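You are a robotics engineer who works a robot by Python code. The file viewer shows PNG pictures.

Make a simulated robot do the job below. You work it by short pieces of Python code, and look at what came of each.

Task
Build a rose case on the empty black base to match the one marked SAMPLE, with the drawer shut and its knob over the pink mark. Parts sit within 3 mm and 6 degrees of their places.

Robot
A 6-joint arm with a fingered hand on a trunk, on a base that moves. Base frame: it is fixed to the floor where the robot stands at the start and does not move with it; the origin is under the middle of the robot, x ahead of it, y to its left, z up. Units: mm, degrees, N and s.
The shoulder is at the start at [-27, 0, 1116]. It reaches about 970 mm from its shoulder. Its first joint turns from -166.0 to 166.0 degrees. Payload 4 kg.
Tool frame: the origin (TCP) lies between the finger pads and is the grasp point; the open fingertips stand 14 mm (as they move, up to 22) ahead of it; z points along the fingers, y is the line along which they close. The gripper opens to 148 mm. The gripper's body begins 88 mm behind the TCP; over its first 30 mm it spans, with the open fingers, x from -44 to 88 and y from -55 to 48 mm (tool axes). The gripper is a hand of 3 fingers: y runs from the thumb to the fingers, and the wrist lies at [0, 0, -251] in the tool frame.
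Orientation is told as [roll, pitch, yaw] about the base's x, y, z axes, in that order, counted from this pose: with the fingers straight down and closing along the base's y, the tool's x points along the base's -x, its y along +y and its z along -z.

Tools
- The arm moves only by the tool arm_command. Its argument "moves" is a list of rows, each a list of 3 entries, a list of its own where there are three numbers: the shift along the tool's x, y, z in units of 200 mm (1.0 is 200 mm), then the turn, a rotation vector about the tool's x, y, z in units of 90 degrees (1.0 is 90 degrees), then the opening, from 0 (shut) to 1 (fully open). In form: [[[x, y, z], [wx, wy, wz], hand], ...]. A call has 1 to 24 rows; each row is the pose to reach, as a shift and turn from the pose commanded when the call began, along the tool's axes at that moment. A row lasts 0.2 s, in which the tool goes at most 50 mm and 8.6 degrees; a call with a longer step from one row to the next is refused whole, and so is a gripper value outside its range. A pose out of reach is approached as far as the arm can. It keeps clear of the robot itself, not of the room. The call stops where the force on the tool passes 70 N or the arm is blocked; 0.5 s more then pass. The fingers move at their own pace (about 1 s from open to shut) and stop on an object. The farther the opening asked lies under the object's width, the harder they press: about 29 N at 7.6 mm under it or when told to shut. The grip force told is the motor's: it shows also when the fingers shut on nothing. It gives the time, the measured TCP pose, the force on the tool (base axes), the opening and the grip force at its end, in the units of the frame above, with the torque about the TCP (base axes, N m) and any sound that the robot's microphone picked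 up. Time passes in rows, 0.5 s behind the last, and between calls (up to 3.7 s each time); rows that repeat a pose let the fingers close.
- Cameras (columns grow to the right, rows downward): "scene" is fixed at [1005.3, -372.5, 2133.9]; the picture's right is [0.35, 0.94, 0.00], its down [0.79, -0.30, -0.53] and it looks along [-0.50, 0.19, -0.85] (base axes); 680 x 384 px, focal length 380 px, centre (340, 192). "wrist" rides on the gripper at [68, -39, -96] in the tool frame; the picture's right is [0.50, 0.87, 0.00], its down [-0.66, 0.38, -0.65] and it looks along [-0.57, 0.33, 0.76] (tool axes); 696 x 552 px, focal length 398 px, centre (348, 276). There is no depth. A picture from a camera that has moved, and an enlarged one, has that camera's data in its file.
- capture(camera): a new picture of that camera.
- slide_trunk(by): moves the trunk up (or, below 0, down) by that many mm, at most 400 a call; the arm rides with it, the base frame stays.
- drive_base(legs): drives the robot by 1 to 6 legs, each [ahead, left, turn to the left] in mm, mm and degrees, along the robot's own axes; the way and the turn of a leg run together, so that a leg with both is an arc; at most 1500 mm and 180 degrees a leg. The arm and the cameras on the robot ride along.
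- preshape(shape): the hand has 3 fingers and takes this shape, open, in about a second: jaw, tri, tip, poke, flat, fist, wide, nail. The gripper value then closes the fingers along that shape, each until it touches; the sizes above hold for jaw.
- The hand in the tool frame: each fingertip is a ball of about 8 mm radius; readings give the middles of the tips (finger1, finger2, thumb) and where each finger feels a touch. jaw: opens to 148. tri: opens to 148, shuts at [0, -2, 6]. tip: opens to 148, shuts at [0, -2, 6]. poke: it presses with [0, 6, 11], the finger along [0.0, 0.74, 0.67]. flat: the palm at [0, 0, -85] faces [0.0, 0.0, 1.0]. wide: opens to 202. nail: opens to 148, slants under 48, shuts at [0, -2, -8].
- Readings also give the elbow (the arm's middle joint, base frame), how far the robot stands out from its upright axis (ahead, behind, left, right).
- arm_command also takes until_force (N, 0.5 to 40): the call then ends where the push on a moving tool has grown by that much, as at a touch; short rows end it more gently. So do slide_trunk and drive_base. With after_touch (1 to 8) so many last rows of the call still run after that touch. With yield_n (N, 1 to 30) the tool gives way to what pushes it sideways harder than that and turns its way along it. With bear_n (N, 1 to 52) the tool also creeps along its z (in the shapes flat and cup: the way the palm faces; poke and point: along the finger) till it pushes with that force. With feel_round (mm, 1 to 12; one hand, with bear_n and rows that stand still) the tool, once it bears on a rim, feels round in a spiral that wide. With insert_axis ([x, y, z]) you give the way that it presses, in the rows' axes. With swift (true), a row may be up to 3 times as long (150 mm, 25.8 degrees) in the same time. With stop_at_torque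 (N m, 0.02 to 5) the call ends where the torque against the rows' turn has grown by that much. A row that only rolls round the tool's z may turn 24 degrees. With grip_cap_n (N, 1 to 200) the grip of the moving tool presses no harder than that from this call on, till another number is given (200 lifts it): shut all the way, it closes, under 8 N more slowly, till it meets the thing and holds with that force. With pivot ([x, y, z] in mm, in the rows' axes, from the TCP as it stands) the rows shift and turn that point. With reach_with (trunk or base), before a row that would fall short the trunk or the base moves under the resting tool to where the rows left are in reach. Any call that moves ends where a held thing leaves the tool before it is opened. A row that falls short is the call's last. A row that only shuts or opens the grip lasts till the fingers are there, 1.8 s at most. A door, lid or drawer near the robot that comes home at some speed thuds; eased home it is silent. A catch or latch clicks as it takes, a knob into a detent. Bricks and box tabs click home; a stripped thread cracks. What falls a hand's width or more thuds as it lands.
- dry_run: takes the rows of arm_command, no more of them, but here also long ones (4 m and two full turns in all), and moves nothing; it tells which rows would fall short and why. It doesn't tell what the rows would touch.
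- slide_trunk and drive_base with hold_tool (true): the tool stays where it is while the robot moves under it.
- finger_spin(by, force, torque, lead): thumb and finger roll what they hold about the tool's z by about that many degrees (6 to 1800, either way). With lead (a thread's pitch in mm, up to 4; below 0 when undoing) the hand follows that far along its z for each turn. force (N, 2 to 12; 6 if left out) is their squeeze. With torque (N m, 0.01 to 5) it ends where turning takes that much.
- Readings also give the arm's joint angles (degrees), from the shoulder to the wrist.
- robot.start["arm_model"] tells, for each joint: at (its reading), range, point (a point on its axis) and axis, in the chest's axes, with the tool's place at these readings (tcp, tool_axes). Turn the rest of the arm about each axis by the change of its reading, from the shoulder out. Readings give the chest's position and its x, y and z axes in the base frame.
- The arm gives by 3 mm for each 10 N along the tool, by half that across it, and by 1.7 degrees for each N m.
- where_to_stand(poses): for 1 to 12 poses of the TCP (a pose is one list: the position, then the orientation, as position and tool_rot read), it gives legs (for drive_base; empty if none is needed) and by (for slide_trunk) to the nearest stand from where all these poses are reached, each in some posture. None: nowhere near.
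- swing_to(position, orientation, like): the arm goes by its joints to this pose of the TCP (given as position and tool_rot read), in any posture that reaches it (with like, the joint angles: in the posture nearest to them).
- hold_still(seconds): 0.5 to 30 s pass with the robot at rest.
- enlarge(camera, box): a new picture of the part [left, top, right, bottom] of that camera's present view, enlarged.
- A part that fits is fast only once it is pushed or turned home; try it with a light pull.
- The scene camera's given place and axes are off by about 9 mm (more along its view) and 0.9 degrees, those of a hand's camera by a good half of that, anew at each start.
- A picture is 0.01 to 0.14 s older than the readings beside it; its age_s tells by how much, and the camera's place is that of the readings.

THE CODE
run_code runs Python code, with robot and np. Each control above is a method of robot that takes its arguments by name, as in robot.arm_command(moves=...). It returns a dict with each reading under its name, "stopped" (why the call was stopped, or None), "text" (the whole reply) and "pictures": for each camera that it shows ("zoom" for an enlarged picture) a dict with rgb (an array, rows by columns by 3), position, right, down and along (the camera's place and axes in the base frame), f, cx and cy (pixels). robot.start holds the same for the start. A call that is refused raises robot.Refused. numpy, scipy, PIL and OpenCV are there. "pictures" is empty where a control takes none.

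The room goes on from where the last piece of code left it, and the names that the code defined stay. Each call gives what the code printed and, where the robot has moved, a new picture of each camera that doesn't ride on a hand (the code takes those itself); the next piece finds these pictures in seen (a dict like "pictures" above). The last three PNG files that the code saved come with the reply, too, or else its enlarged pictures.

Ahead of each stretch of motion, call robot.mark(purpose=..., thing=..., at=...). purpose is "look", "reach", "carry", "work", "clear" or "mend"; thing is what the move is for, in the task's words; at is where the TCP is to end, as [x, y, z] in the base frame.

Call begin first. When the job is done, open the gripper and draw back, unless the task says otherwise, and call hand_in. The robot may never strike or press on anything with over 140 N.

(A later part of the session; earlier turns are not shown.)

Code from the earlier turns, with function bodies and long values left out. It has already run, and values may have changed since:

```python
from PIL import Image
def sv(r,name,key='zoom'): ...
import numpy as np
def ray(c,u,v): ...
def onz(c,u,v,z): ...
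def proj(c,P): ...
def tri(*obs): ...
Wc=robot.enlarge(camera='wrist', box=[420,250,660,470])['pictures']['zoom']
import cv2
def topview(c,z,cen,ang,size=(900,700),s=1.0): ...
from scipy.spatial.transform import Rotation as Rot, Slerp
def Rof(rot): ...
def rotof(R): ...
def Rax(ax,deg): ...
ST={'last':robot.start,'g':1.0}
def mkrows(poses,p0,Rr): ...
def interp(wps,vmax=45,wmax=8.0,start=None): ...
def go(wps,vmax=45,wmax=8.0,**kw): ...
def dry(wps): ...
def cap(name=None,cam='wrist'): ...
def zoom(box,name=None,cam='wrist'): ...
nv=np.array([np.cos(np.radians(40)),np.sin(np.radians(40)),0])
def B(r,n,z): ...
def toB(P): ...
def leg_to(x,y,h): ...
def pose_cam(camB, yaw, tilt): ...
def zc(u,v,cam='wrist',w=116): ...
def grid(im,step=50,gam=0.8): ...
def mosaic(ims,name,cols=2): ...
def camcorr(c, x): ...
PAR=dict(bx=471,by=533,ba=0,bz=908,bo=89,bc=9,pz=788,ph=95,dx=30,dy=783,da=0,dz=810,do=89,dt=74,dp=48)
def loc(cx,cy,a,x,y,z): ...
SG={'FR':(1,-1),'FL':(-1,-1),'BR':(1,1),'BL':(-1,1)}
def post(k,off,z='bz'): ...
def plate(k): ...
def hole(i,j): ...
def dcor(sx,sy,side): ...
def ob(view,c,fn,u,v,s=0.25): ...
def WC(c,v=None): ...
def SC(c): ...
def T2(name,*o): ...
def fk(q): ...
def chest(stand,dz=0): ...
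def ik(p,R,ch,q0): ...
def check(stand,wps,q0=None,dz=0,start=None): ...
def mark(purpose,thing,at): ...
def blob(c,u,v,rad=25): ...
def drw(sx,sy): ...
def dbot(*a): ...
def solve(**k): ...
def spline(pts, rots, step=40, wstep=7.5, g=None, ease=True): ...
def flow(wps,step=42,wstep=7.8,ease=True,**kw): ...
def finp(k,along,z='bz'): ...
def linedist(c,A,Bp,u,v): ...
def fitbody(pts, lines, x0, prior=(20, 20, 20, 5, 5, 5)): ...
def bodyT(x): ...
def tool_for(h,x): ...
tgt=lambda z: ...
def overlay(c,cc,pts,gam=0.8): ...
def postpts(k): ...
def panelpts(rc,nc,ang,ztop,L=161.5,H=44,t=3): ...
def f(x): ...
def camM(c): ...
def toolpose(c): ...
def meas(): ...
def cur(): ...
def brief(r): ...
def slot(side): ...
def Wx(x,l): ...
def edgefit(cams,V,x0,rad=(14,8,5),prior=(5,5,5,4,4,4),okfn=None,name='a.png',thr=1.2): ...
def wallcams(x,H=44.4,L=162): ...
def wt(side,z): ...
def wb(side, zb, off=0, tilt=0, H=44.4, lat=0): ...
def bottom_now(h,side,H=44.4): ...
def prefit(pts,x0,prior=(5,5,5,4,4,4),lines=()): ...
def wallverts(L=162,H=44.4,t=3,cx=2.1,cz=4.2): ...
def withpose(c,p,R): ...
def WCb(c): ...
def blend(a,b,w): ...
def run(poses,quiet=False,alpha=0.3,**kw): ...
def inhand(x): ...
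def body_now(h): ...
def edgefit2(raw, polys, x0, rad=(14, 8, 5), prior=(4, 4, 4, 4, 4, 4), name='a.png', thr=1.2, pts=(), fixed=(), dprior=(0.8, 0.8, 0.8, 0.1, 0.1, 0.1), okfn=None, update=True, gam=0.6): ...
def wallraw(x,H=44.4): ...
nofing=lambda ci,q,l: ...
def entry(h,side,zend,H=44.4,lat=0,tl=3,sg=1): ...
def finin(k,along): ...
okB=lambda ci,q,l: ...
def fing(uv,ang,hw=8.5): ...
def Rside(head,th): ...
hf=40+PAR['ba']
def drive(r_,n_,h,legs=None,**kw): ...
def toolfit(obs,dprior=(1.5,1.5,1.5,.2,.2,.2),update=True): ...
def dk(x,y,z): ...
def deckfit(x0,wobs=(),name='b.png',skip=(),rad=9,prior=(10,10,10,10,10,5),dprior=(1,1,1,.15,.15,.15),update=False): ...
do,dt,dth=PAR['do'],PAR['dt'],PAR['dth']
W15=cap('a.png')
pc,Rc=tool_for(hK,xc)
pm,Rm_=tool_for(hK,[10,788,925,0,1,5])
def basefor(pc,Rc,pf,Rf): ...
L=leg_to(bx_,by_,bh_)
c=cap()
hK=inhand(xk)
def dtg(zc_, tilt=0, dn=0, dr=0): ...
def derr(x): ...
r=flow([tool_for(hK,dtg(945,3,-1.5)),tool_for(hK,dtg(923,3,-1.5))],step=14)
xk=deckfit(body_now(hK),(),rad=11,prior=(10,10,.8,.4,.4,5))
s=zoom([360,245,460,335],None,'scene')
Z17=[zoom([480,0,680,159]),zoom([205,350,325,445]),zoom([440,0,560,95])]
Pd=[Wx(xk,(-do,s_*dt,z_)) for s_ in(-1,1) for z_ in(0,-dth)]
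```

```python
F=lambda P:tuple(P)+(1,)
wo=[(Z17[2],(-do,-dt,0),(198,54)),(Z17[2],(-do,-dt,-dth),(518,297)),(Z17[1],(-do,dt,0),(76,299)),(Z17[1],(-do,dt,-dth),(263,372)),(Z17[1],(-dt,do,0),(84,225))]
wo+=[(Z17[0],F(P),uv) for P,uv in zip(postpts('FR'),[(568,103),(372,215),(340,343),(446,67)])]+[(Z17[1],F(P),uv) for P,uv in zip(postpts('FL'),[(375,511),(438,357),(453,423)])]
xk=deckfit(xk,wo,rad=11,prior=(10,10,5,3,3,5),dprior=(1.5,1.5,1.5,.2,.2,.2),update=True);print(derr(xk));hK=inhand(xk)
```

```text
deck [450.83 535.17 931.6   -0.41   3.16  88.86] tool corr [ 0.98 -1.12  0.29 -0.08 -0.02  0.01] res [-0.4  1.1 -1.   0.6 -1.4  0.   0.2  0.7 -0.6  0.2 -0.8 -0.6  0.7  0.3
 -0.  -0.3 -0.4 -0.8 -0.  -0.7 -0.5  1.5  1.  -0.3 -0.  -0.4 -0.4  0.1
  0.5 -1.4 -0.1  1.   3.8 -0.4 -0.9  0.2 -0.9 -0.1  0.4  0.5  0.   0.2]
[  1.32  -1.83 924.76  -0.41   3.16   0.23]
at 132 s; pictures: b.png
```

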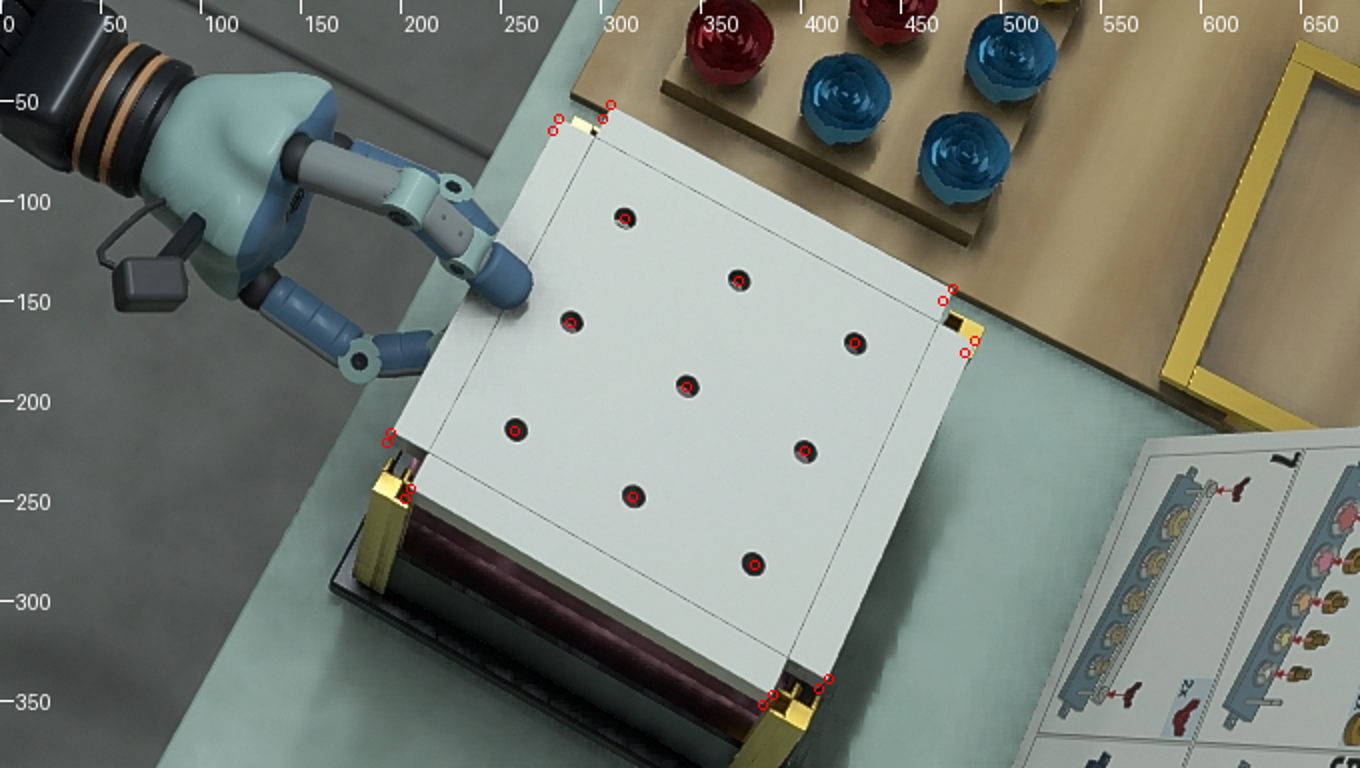

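```python
xk[5]-=0.15;hK=inhand(xk)
mark('work','white deck',tool_for(hK,dtg(857,8))[0])
r=go([tool_for(hK,dtg(921.5,3,-1.5)),tool_for(hK,dtg(913.5,3,-1.5))],vmax=2.5,until_force=2.5)
def deckcheck():
    global Zk
    x0=body_now(hK);Zk=[zoom([440,0,640,159]),zoom([205,340,325,435])]
    Pd=[Wx(x0,(-do,s_*dt,z_)) for s_ in(-1,1) for z_ in(0,-dth)]+[Wx(x0,(-dt,do,0))]
    mosaic([overlay(z,WCb(z),Pd+postpts('FR')+postpts('FL'),.6) for z in Zk],'a.png')
    x=deckfit(x0,(),rad=11,prior=(10,10,.7,1,1,5));print(derr(x),'expected',derr(x0));return x
xk=deckcheck()
```

```text
track err [-0.79 -0.08  0.08] [ 0.13 -0.14  0.04]
t 133.7 B [448.9 453.9 912.1] rot [-93.4, 0.1, 129.1] F [ 0.4 -0.5 -2.2] T [-0.11 -0.    0.01] w 26.8 ff 28.6 J [-0.8, 57.1, 0.0, 109.7, -134.4, 89.9, -3.9] 
    {'touch': [None, None, [0.4, -12.4, 2.1]]}
deck [448.47 535.16 920.36  -0.19   2.79  88.57] tool corr [0. 0. 0. 0. 0. 0.] res [-0.1 -0.1 -0.1 -0.1 -0.1 -0.2 -0.   0.2 -0.  -0.2 -0.2 -0.   0.3  0.1
  0.1  0.2  0.2  0.1]
[ -1.07  -1.84 913.51  -0.19   2.79  -0.07] expected [ -0.25  -1.53 913.58  -0.04   2.96   0.01]
at 134 s; pictures: scene, a.png, b.png
```

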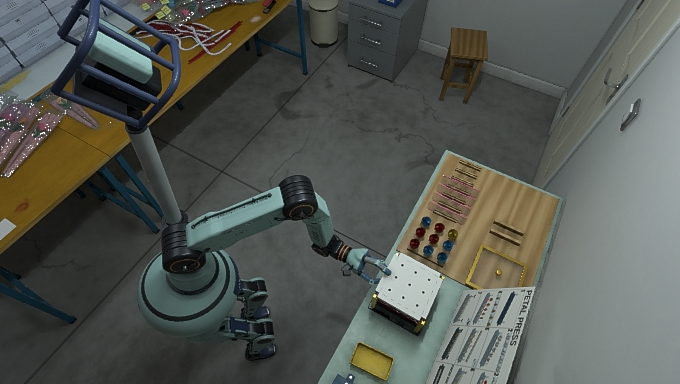

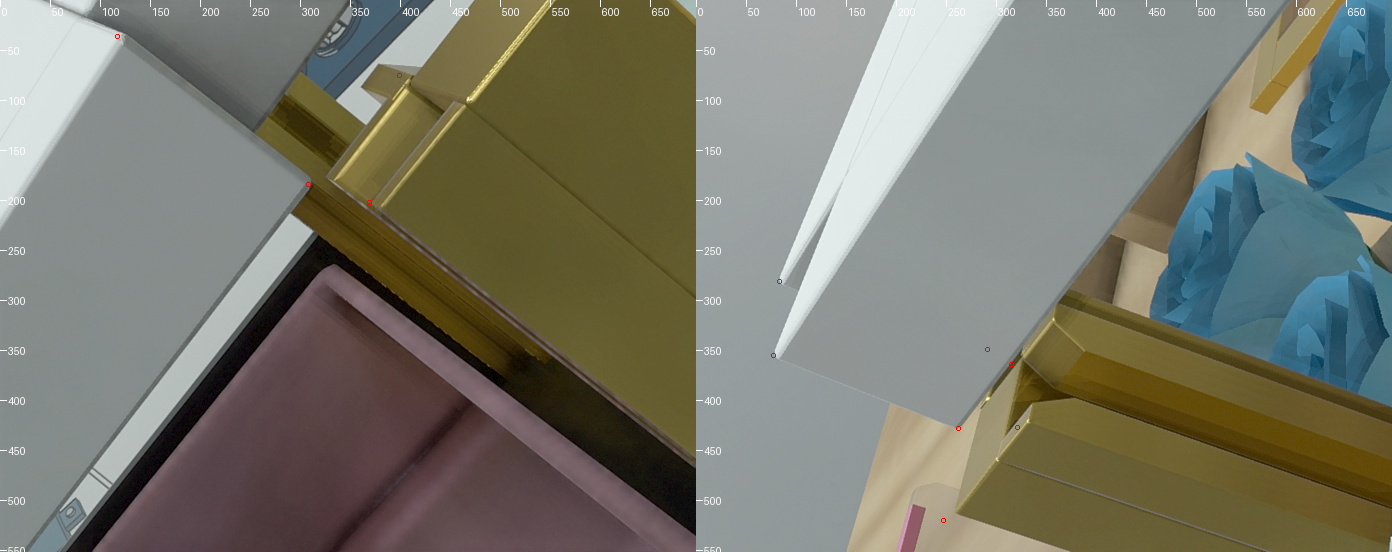

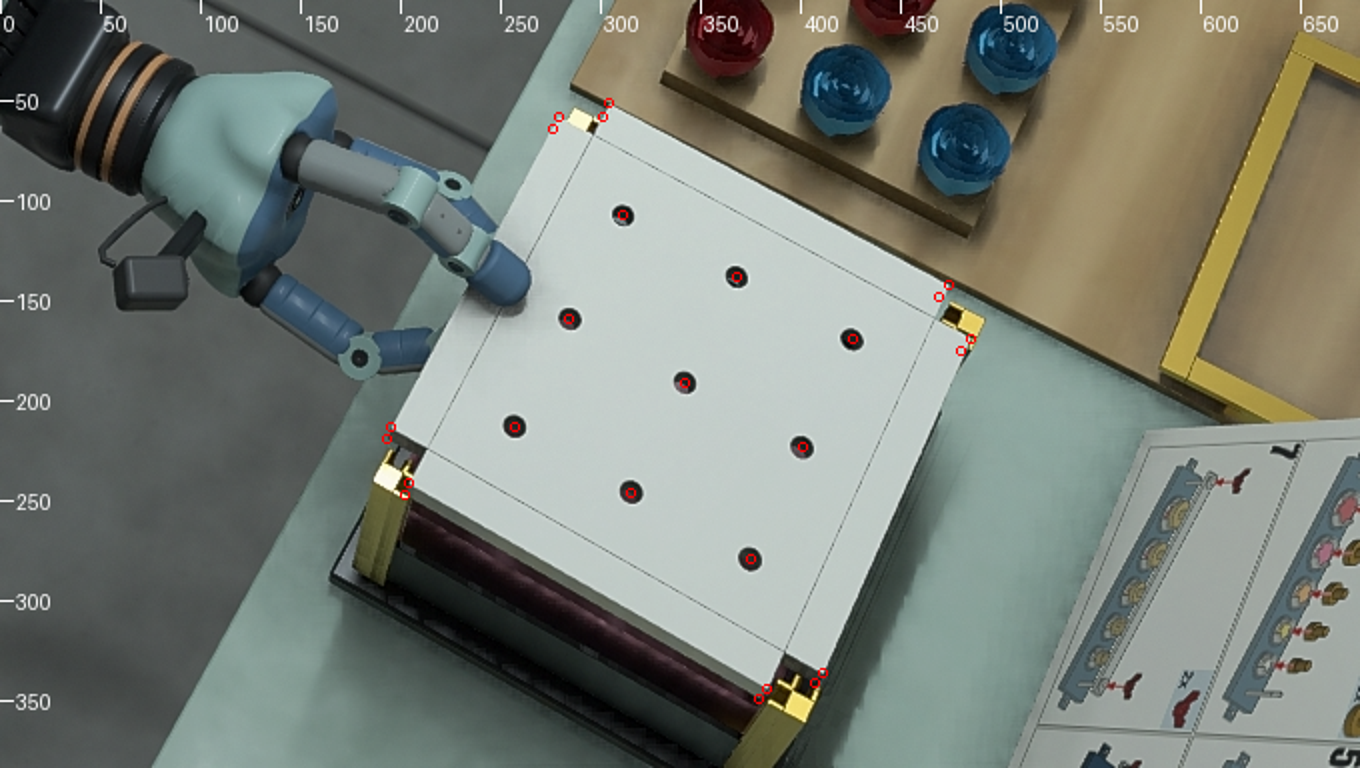

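```python
wo=[(Zk[0],(-do,-dt,0),(120,36)),(Zk[0],(-do,-dt,-dth),(312,183)),(Zk[1],(-do,dt,0),(77,356)),(Zk[1],(-do,dt,-dth),(263,428))]
wo+=[(Zk[0],F(postpts('FR')[1]),(411,76)),(Zk[0],F(postpts('FR')[2]),(380,207)),(Zk[0],F(finin('FR','x')),(327,177))]+[(Zk[1],F(P),uv) for P,uv in zip(postpts('FL'),[(260,513),(326,355),(333,421)])]
xk=deckfit(xk,wo,rad=11,prior=(10,10,5,3,3,5),dprior=(1.2,1.2,1.2,.2,.2,.2),update=True);print(derr(xk));hK=inhand(xk)
for l in[(-dt,-dt,-dth),(-dt,dt,-dth),(dt,-dt,-dth),(dt,dt,-dth)]:
    print(Rot.from_euler('z',-PAR['ba'],degrees=True).apply(toB(Wx(xk,l))-[PAR['bx'],PAR['by'],0]))
print(PAR['bo']-PAR['bc']-PAR['fin'])
```

```text
deck [448.9  535.04 921.27  -0.02   2.82  88.79] tool corr [-0.3  -0.38  0.64 -0.1  -0.01  0.18] res [-0.5  0.7 -0.7  0.2 -1.1 -0.2 -0.   0.8 -0.3  0.2 -0.7 -0.4  0.5  0.3
  0.2 -0.2 -0.3 -0.8 -0.  -0.1 -0.6  0.5  0.4 -0.3 -0.1 -0.3 -0.6  0.6
  0.1 -1.4  2.6 -0.2 -0.8  0.1  0.2  1.3  0.1 -0.1]
[ -0.66  -1.96 914.42  -0.02   2.82   0.16]
[ 74.42 -76.85 911.28]
[-75.31 -77.28 911.23]
[ 74.    72.69 903.93]
[-75.73  72.27 903.88]
75.79577988941921
at 134 s; pictures: b.png
```

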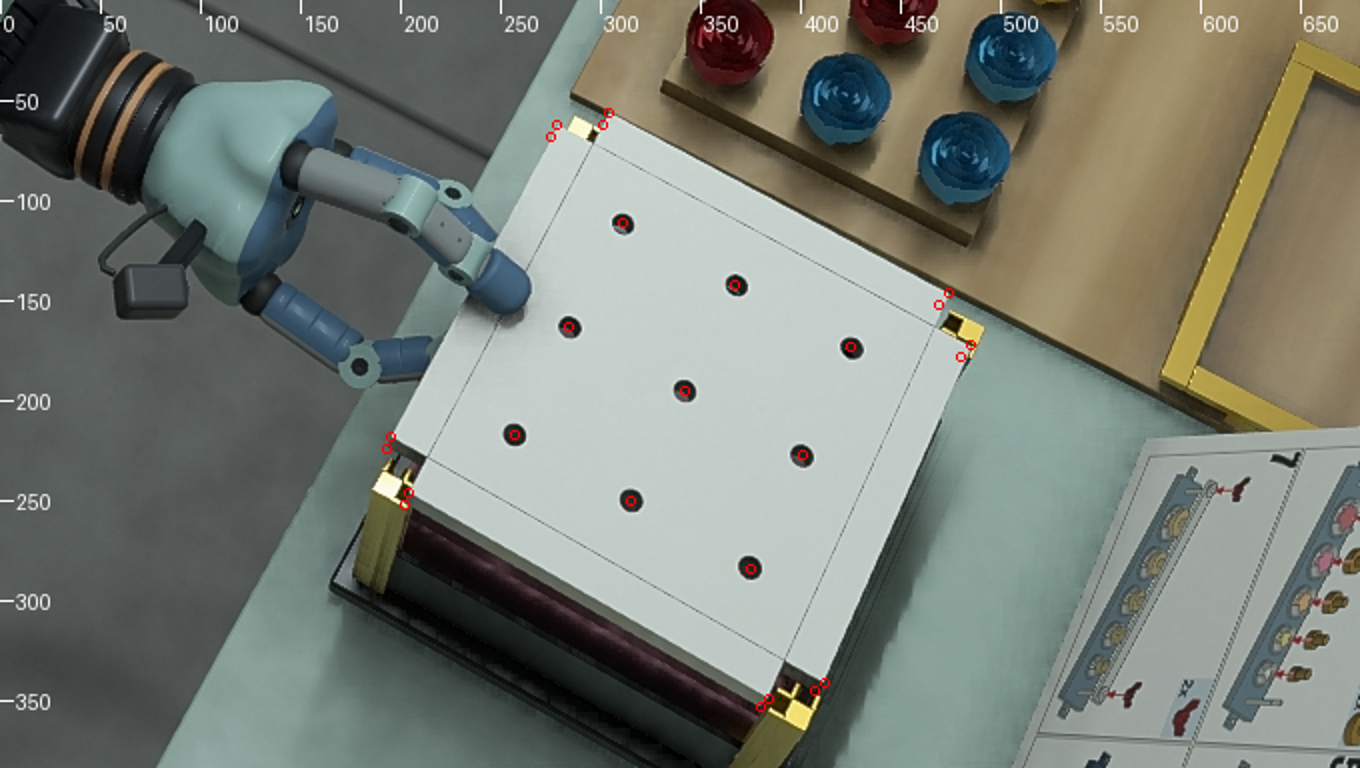

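```python
r=go([tool_for(hK,dtg(912.8,2.8,0.35,-0.2)),tool_for(hK,dtg(900,2.8,0.2,-0.1))],vmax=2.5,until_force=3)
xk=deckcheck()
```

```text
track err [ 0.02  0.88 -0.46] [ 0.18 -0.13 -0.  ]
t 135.7 B [449.6 456.9 898.1] rot [-93.4, 0.1, 129.1] F [ 0.  -0.6 -2.8] T [-0.12  0.02  0.  ] w 26.8 ff 28.9 J [-0.5, 59.5, 0.0, 107.7, -134.6, 90.2, -3.5] 
    {'touch': [None, None, [-0.5, -11.8, 2.1]]}
deck [449.44 538.15 906.61  -0.32   2.87  88.4 ] tool corr [0. 0. 0. 0. 0. 0.] res [-0.6 -0.3 -0.5 -0.2 -0.6 -0.5  0.1  0.3  0.2  0.2  0.  -0.1  0.3  0.1
  0.4  0.1  0.4  0.3]
[ -0.16   1.16 899.77  -0.32   2.87  -0.23] expected [ -0.1    0.46 899.94  -0.04   2.75  -0.  ]
at 136 s; pictures: scene, a.png, b.png
```

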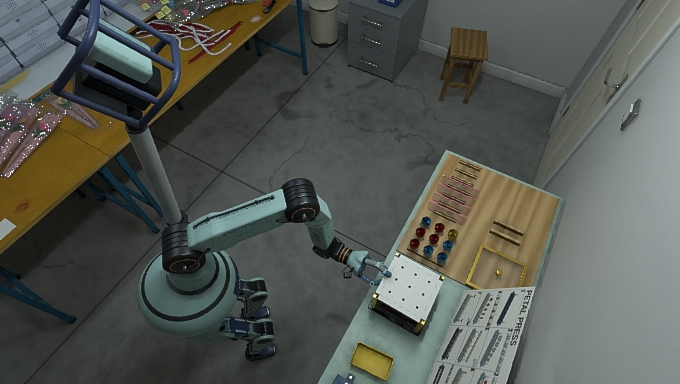

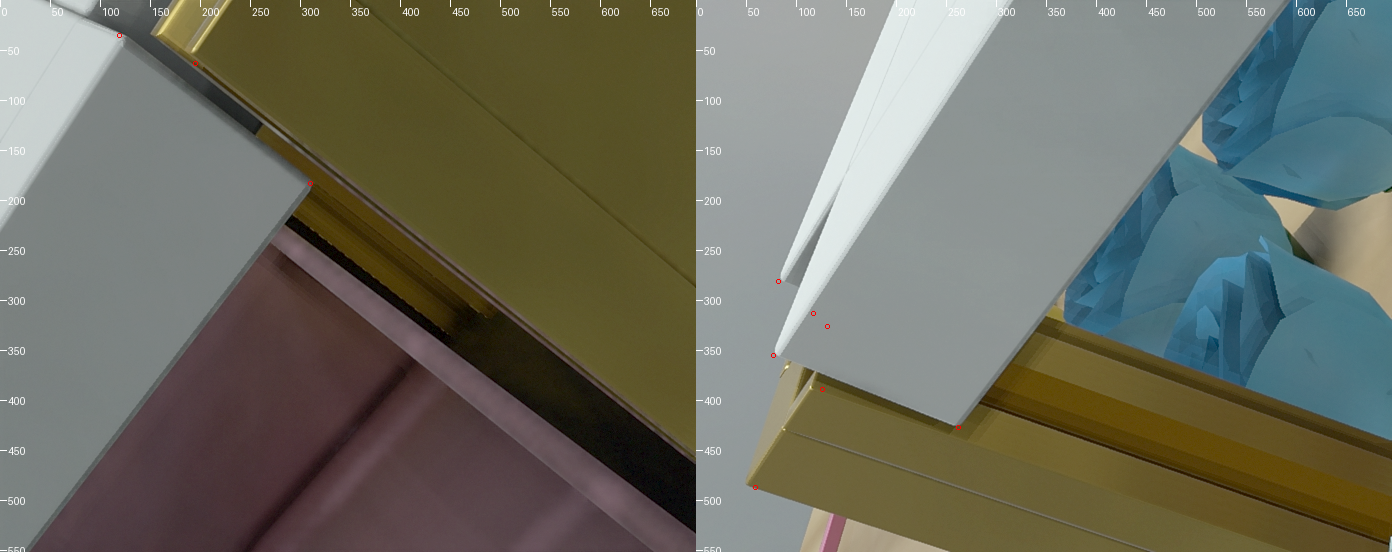

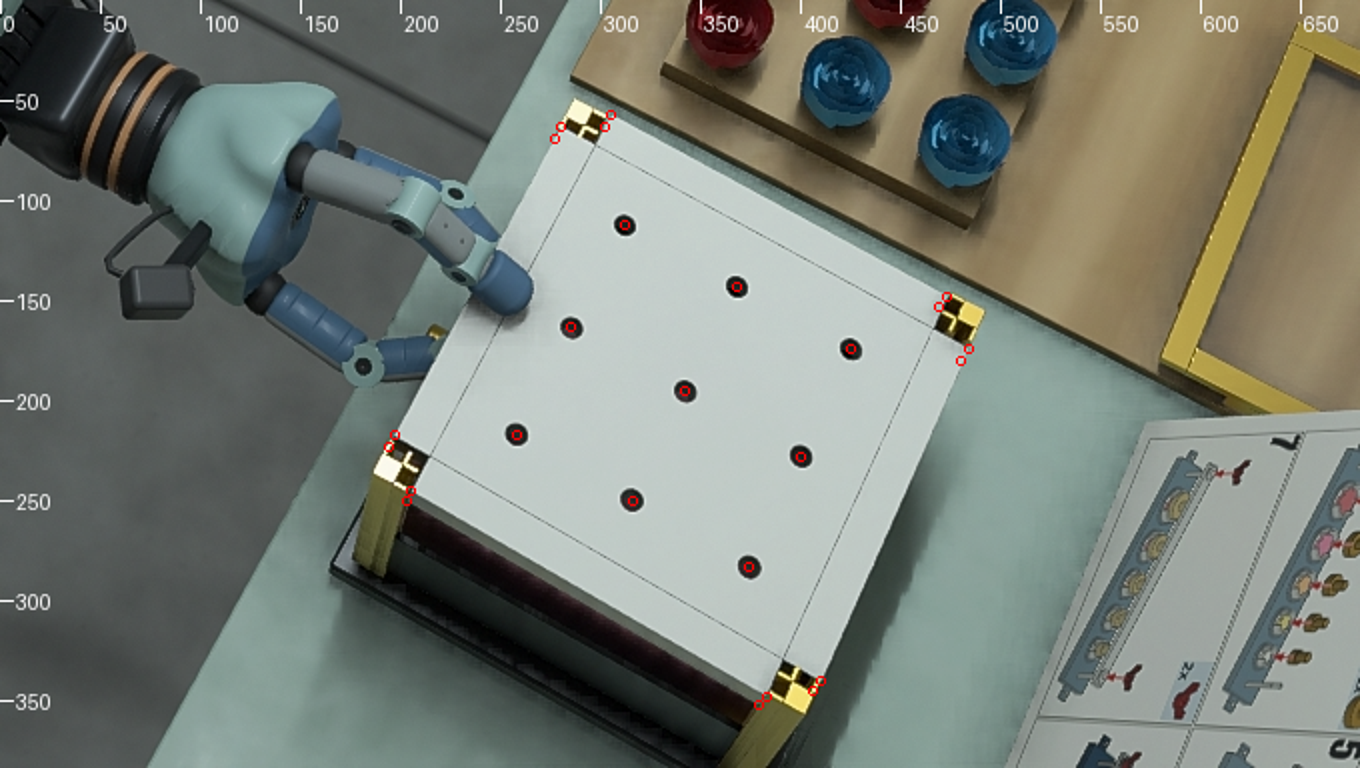

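```python
xk2=body_now(hK);ST['cmd']=(cur()[0]+nv*0.5,cur()[1])
r=go([tool_for(hK,dtg(875,5,0,0)),tool_for(hK,dtg(854.0,7,0,0))],vmax=5,until_force=3.5)
print(derr(body_now(hK)));c=cap('a.png');xk=deckfit(body_now(hK),(),rad=11,prior=(10,10,.7,1,2,5));print(derr(xk));print(r['fingertips'])
```

```text
t 138.3 B [449.6 457.7 858.8] rot [-89.0, -0.2, 129.0] F [0.8 0.8 0.1] T [-0.11 -0.09 -0.01] w 26.8 ff 29.1 J [-0.6, 62.3, 0.0, 105.8, -134.3, 86.4, -2.7] STOP stopped in row 9: the force on the tool changed by as much as was asked; the commanded pose now lies on the row's line, as far along as the tool got
    {'touch': [[23.2, 26.0, -9.0], None, [-0.3, -12.4, 1.8]]}
[  0.13   1.14 854.86   0.15   7.04  -0.06]
deck [449.25 538.6  861.56  -0.06   7.    88.38] tool corr [0. 0. 0. 0. 0. 0.] res [-0.2 -0.3 -0.3 -0.  -0.2 -0.3  0.2  0.2  0.1 -0.1  0.  -0.2  0.1  0.5
  0.3  0.1  0.   0.1]
[ -0.39   1.1  854.76  -0.06   7.    -0.26]
[[5.6, 8.6, -0.7], [-5.4, 7.8, 0.4], [0.2, -17.0, 3.3]]
at 138 s; pictures: scene, a.png, b.png
```

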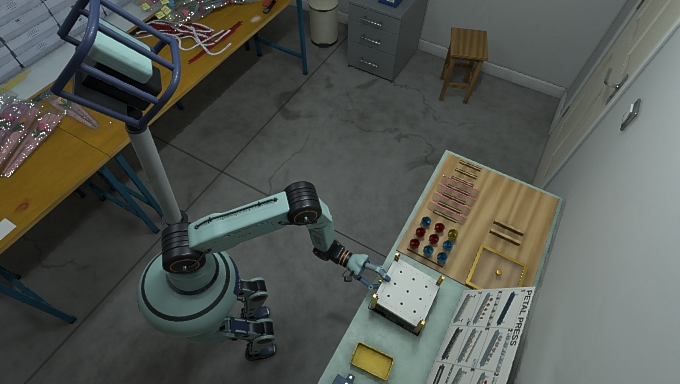

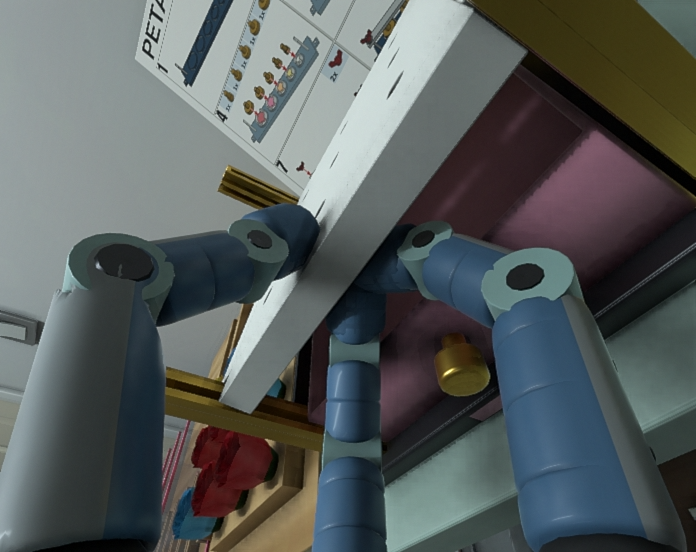

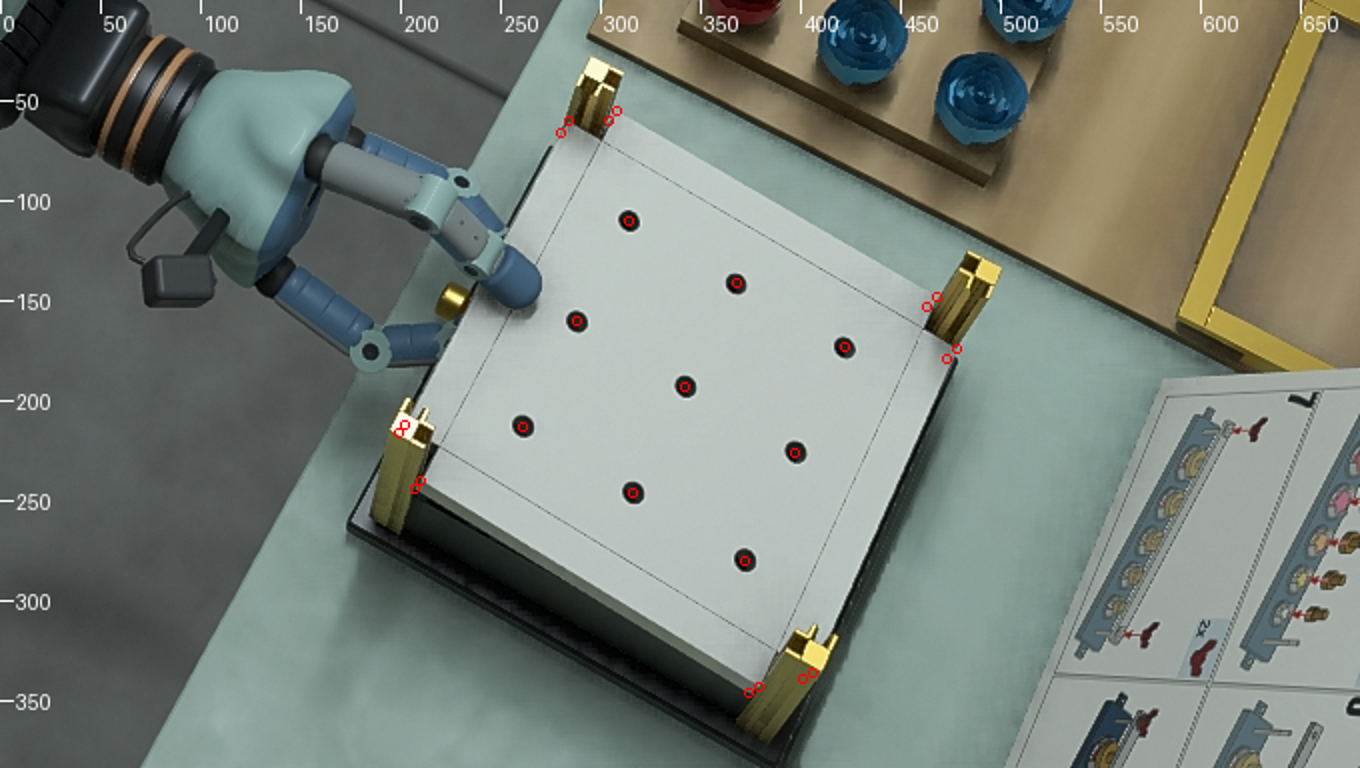

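```python
def bl(x,y,z): return loc(PAR['bx'],PAR['by'],PAR['ba'],x,y,z)
def tippose(n_,z_,th,g):
    Rr=Rside(hf,th);Rf=8+74*g;return (bl(0,n_,z_)-Rr@np.array([0,Rf/2-0.5,6.2]),Rr,g)
p,R=cur();up=np.array([0,0,1.])
rows=[(p+up*.8,R,0.08),(p+up*1.6,R,0.13),(p+up*3,R,0.18),(p+up*4.5,R,0.23),(p+up*4.8,R,0.23)]
print(toB(rows[-1][0]),toB(tippose(-72.6,851.3,1,.23)[0]))
for a in [(-75.5,850.7,4.5,.23),(-78.5,849.5,8.5,.23),(-81.5,848,12,.23),(-84.5,846.5,15,.23),(-87,845,18,.23),(-89.5,844,20,.23),(-91.5,843.5,20,.235),(-93.5,843,20,.24),(-95.5,841.8,20,.25),(-97.5,840,20,.26),(-99.5,837.5,20,.275),(-101.5,834,20,.29),(-103,829,20,.31),(-103,824,20,.31)]: rows.append(tippose(*a))
mark('work','white deck',rows[-1][0])
r=run(rows);print(r['fingertips'])
c=cap('a.png');xk=deckfit(dtg(844,0),(),rad=11,prior=(10,10,10,3,3,5));print(derr(xk))
```

```text
[449.87 457.16 864.14] [447.72 458.08 863.42]
  track err [-0.47 -0.31  0.62] [0.42 0.13 0.09]
t 142.5 B [446.3 432.4 840.7] rot [-70.4, -0.1, 128.7] F [-0.6  0.1  0.5] T [0.03 0.02 0.01] w 44.4 ff 0.0 J [-1.8, 53.0, 0.0, 112.7, -131.0, 66.5, -5.0] 
[[27.9, 16.1, 6.2], [-28.3, 16.1, 6.4], [-0.2, -31.2, 6.6]]
deck [448.2  537.14 848.8   -0.04   0.05  88.06] tool corr [0. 0. 0. 0. 0. 0.] res [-0.1 -0.  -0.  -0.1 -0.   0.  -0.1  0.2  0.2 -0.2  0.  -0.   0.1 -0.1
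 -0.1 -0.  -0.   0.1]
[ -1.4    0.45 841.94  -0.04   0.05  -0.57]
at 143 s; pictures: scene, a.png, b.png
```

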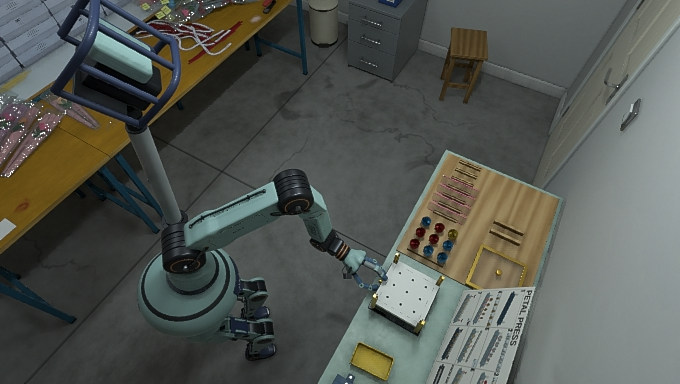

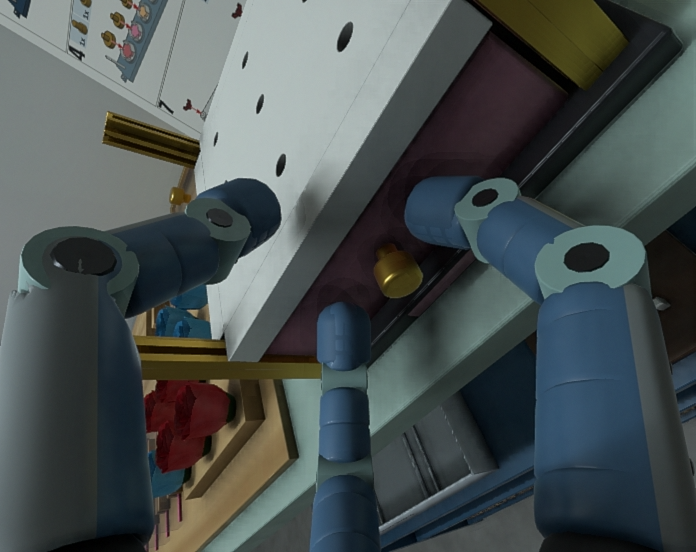

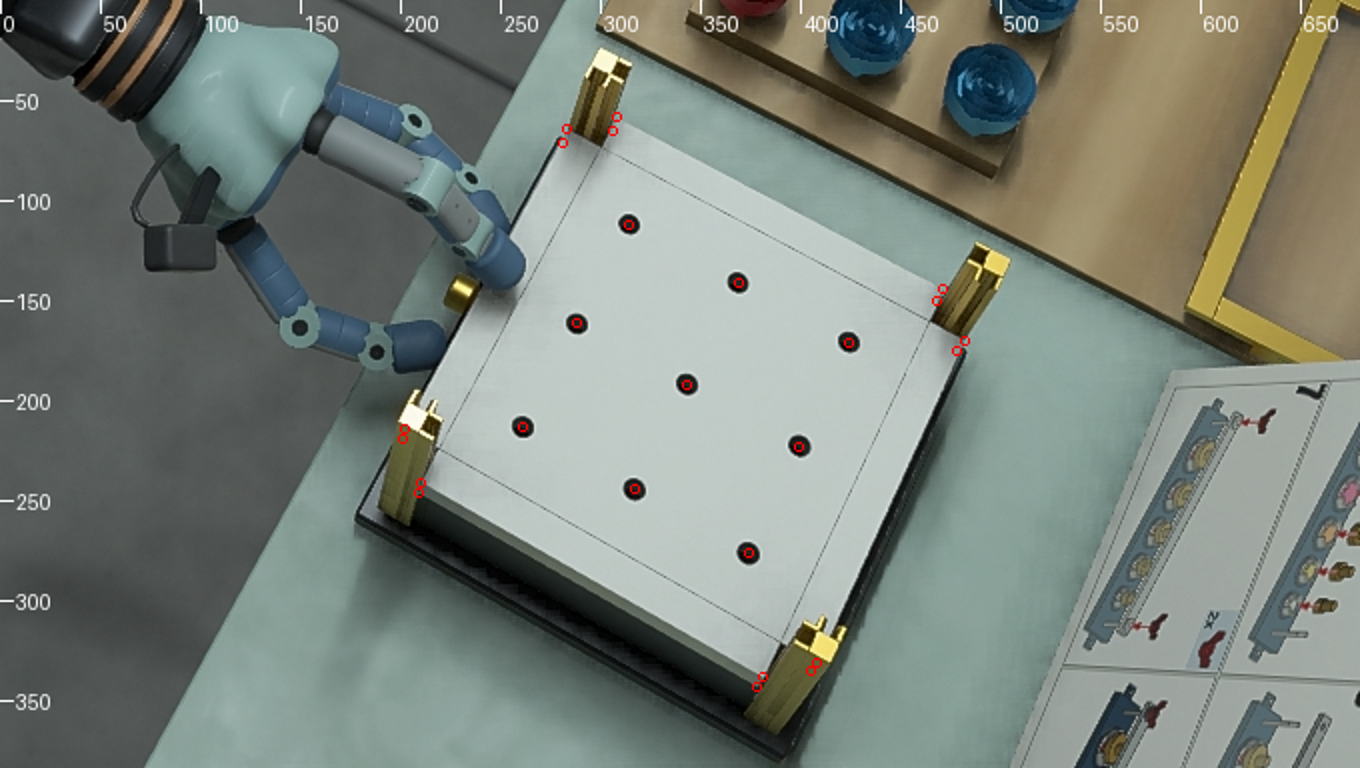

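```python
mark('work','drawer',tippose(-92,824,20,.31)[0])
a=tippose(-88,824,20,.31)
r=go([a],vmax=2,until_force=3.5)
p,R=cur();print('tips local',[Rot.from_euler('z',-PAR['ba'],degrees=True).apply(toB(p+R@np.array(t_))-[PAR['bx'],PAR['by'],0]).round(1) for t_ in r['fingertips']])
c=cap('a.png');Zd=[zoom([470,0,690,175]),zoom([190,290,330,401])];mosaic([grid(z['rgb'],gam=.5) for z in Zd],'b.png')
s=zoom([360,245,460,335],None,'scene');overlay(s,SC(s),sum([postpts(k) for k in SG],[]),.9).resize((1360,768),Image.BICUBIC).save('c.png')
```

```text
t 144.4 B [447.4 442.2 840.3] rot [-70.4, -0.1, 128.7] F [-0.6 -1.  -0.2] T [-0.02  0.02 -0.01] w 45.3 ff 0.0 J [-1.0, 53.2, 0.0, 111.5, -131.5, 65.6, -5.7] STOP stopped in row 7: the force on the tool changed by as much as was asked; the commanded pose now lies on the row's line, as far along as the tool got
    {'touch': [[29.3, 10.8, 14.4], [-29.4, 10.9, 15.5], None]}
tips local [array([ 27.3, -94.5, 823.6]), array([-26.5, -95.2, 823.2]), array([ -0.2, -78.5, 867.2])]
at 144 s; pictures: scene, a.png, b.png, c.png
```

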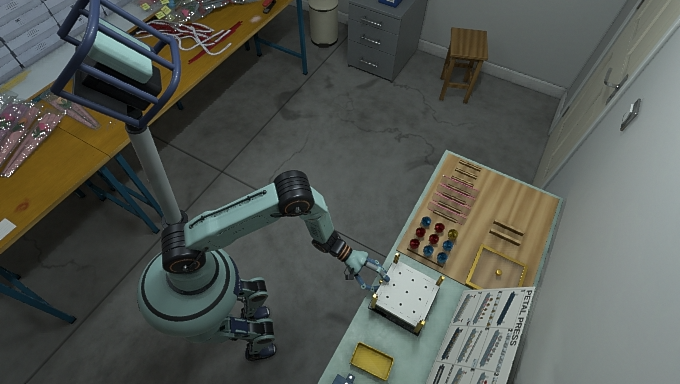

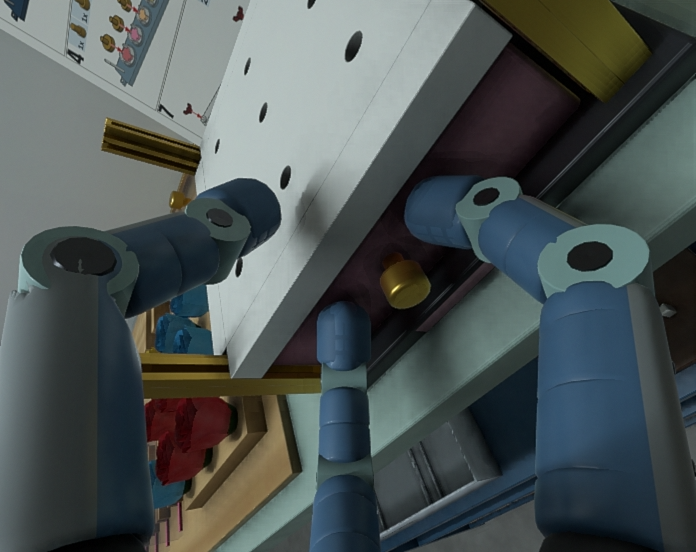

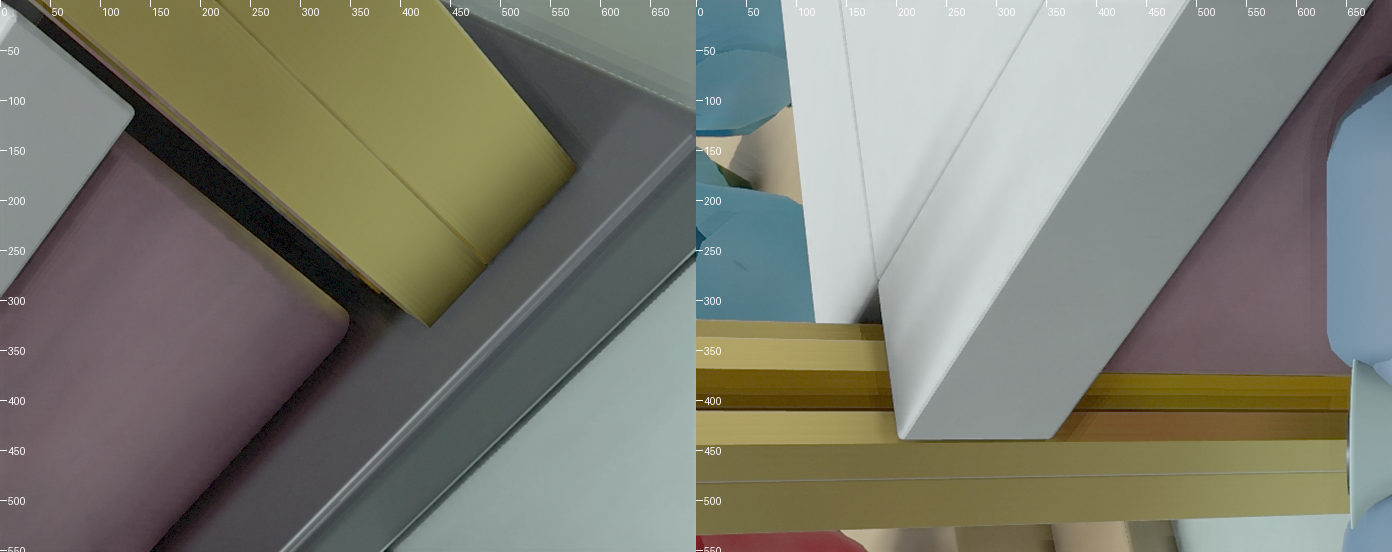

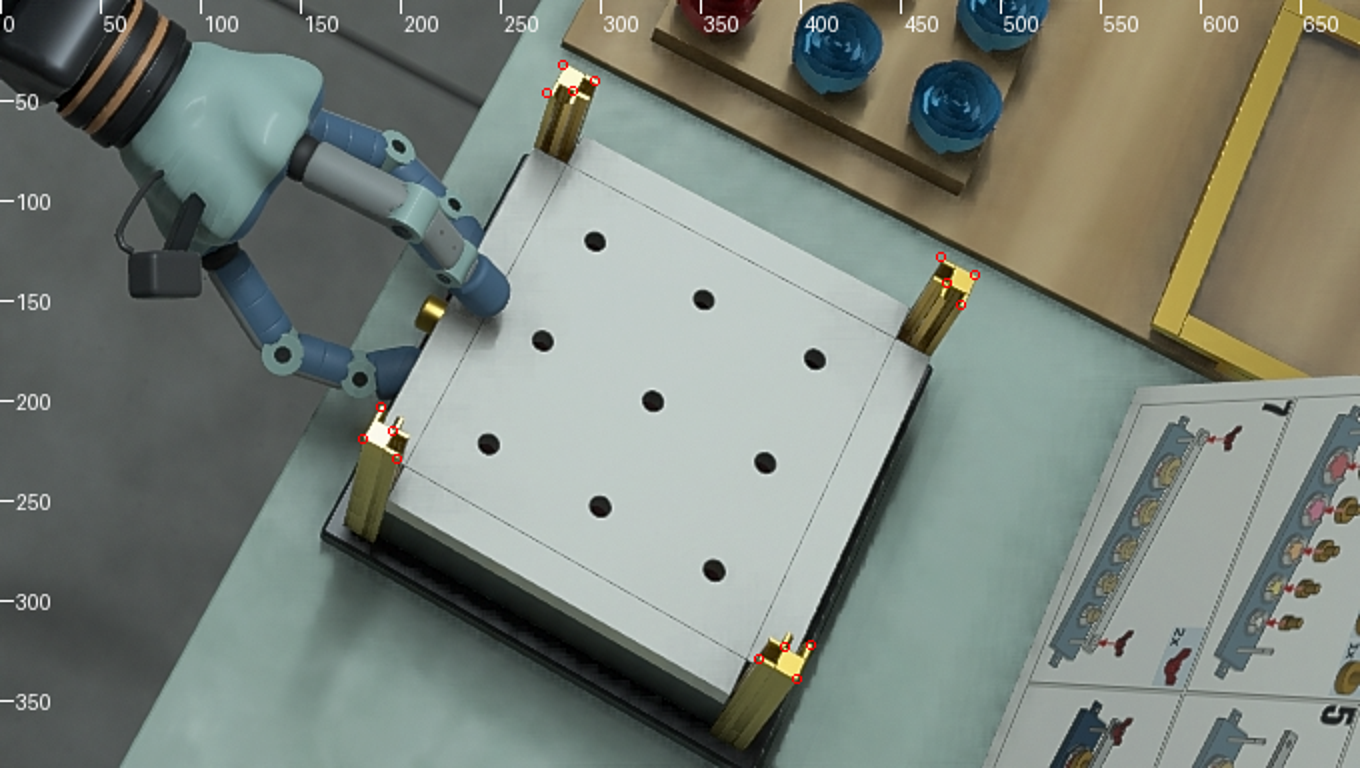

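```python
toolfit([(Zd[0],finp('FR','x','pz')(PAR),(430,326)),(Zd[0],post('FR',0,'pz')(PAR),(577,167))])
def tolocal(P): return Rot.from_euler('z',-PAR['ba'],degrees=True).apply(toB(P)-[PAR['bx'],PAR['by'],0])
z=WCb(Zd[0])
for uv in[(352,322),(150,552)]: print(tolocal(onz(z,*uv,PAR['pz']+0.5)))
print('expected front',-(2*PAR['wl']-(PAR['bo']-PAR['bc']/2-1.5)))
```

```text
toolfit [ 0.11 -0.27  0.63 -0.    0.01 -0.06] res [-1.1 -0.4  1.   0.4] [447.35 441.19 840.71]
[ 72.69 -84.16 793.17]
[ 46.   -84.75 793.17]
expected front -84.78281311496904
at 144 s; pictures: none, as the robot has not moved
```

```python
Zr=zoom([135,370,275,481]);Zr2=zoom([140,280,256,372])
Sr=zoom([400,210,470,270],None,'scene')
mosaic([grid(Zr['rgb'],gam=.5),grid(Zr2['rgb'],gam=.5)],'a.png');grid(cv2.resize(Sr['rgb'],None,fx=2,fy=2,interpolation=cv2.INTER_CUBIC),100,0.7).save('b.png')
grid(cv2.resize(Wc['rgb'][60:360,120:500],None,fx=3,fy=3,interpolation=cv2.INTER_CUBIC),100,0.6).save('c.png')
```

```text
at 144 s; pictures: a.png, b.png, c.png
```

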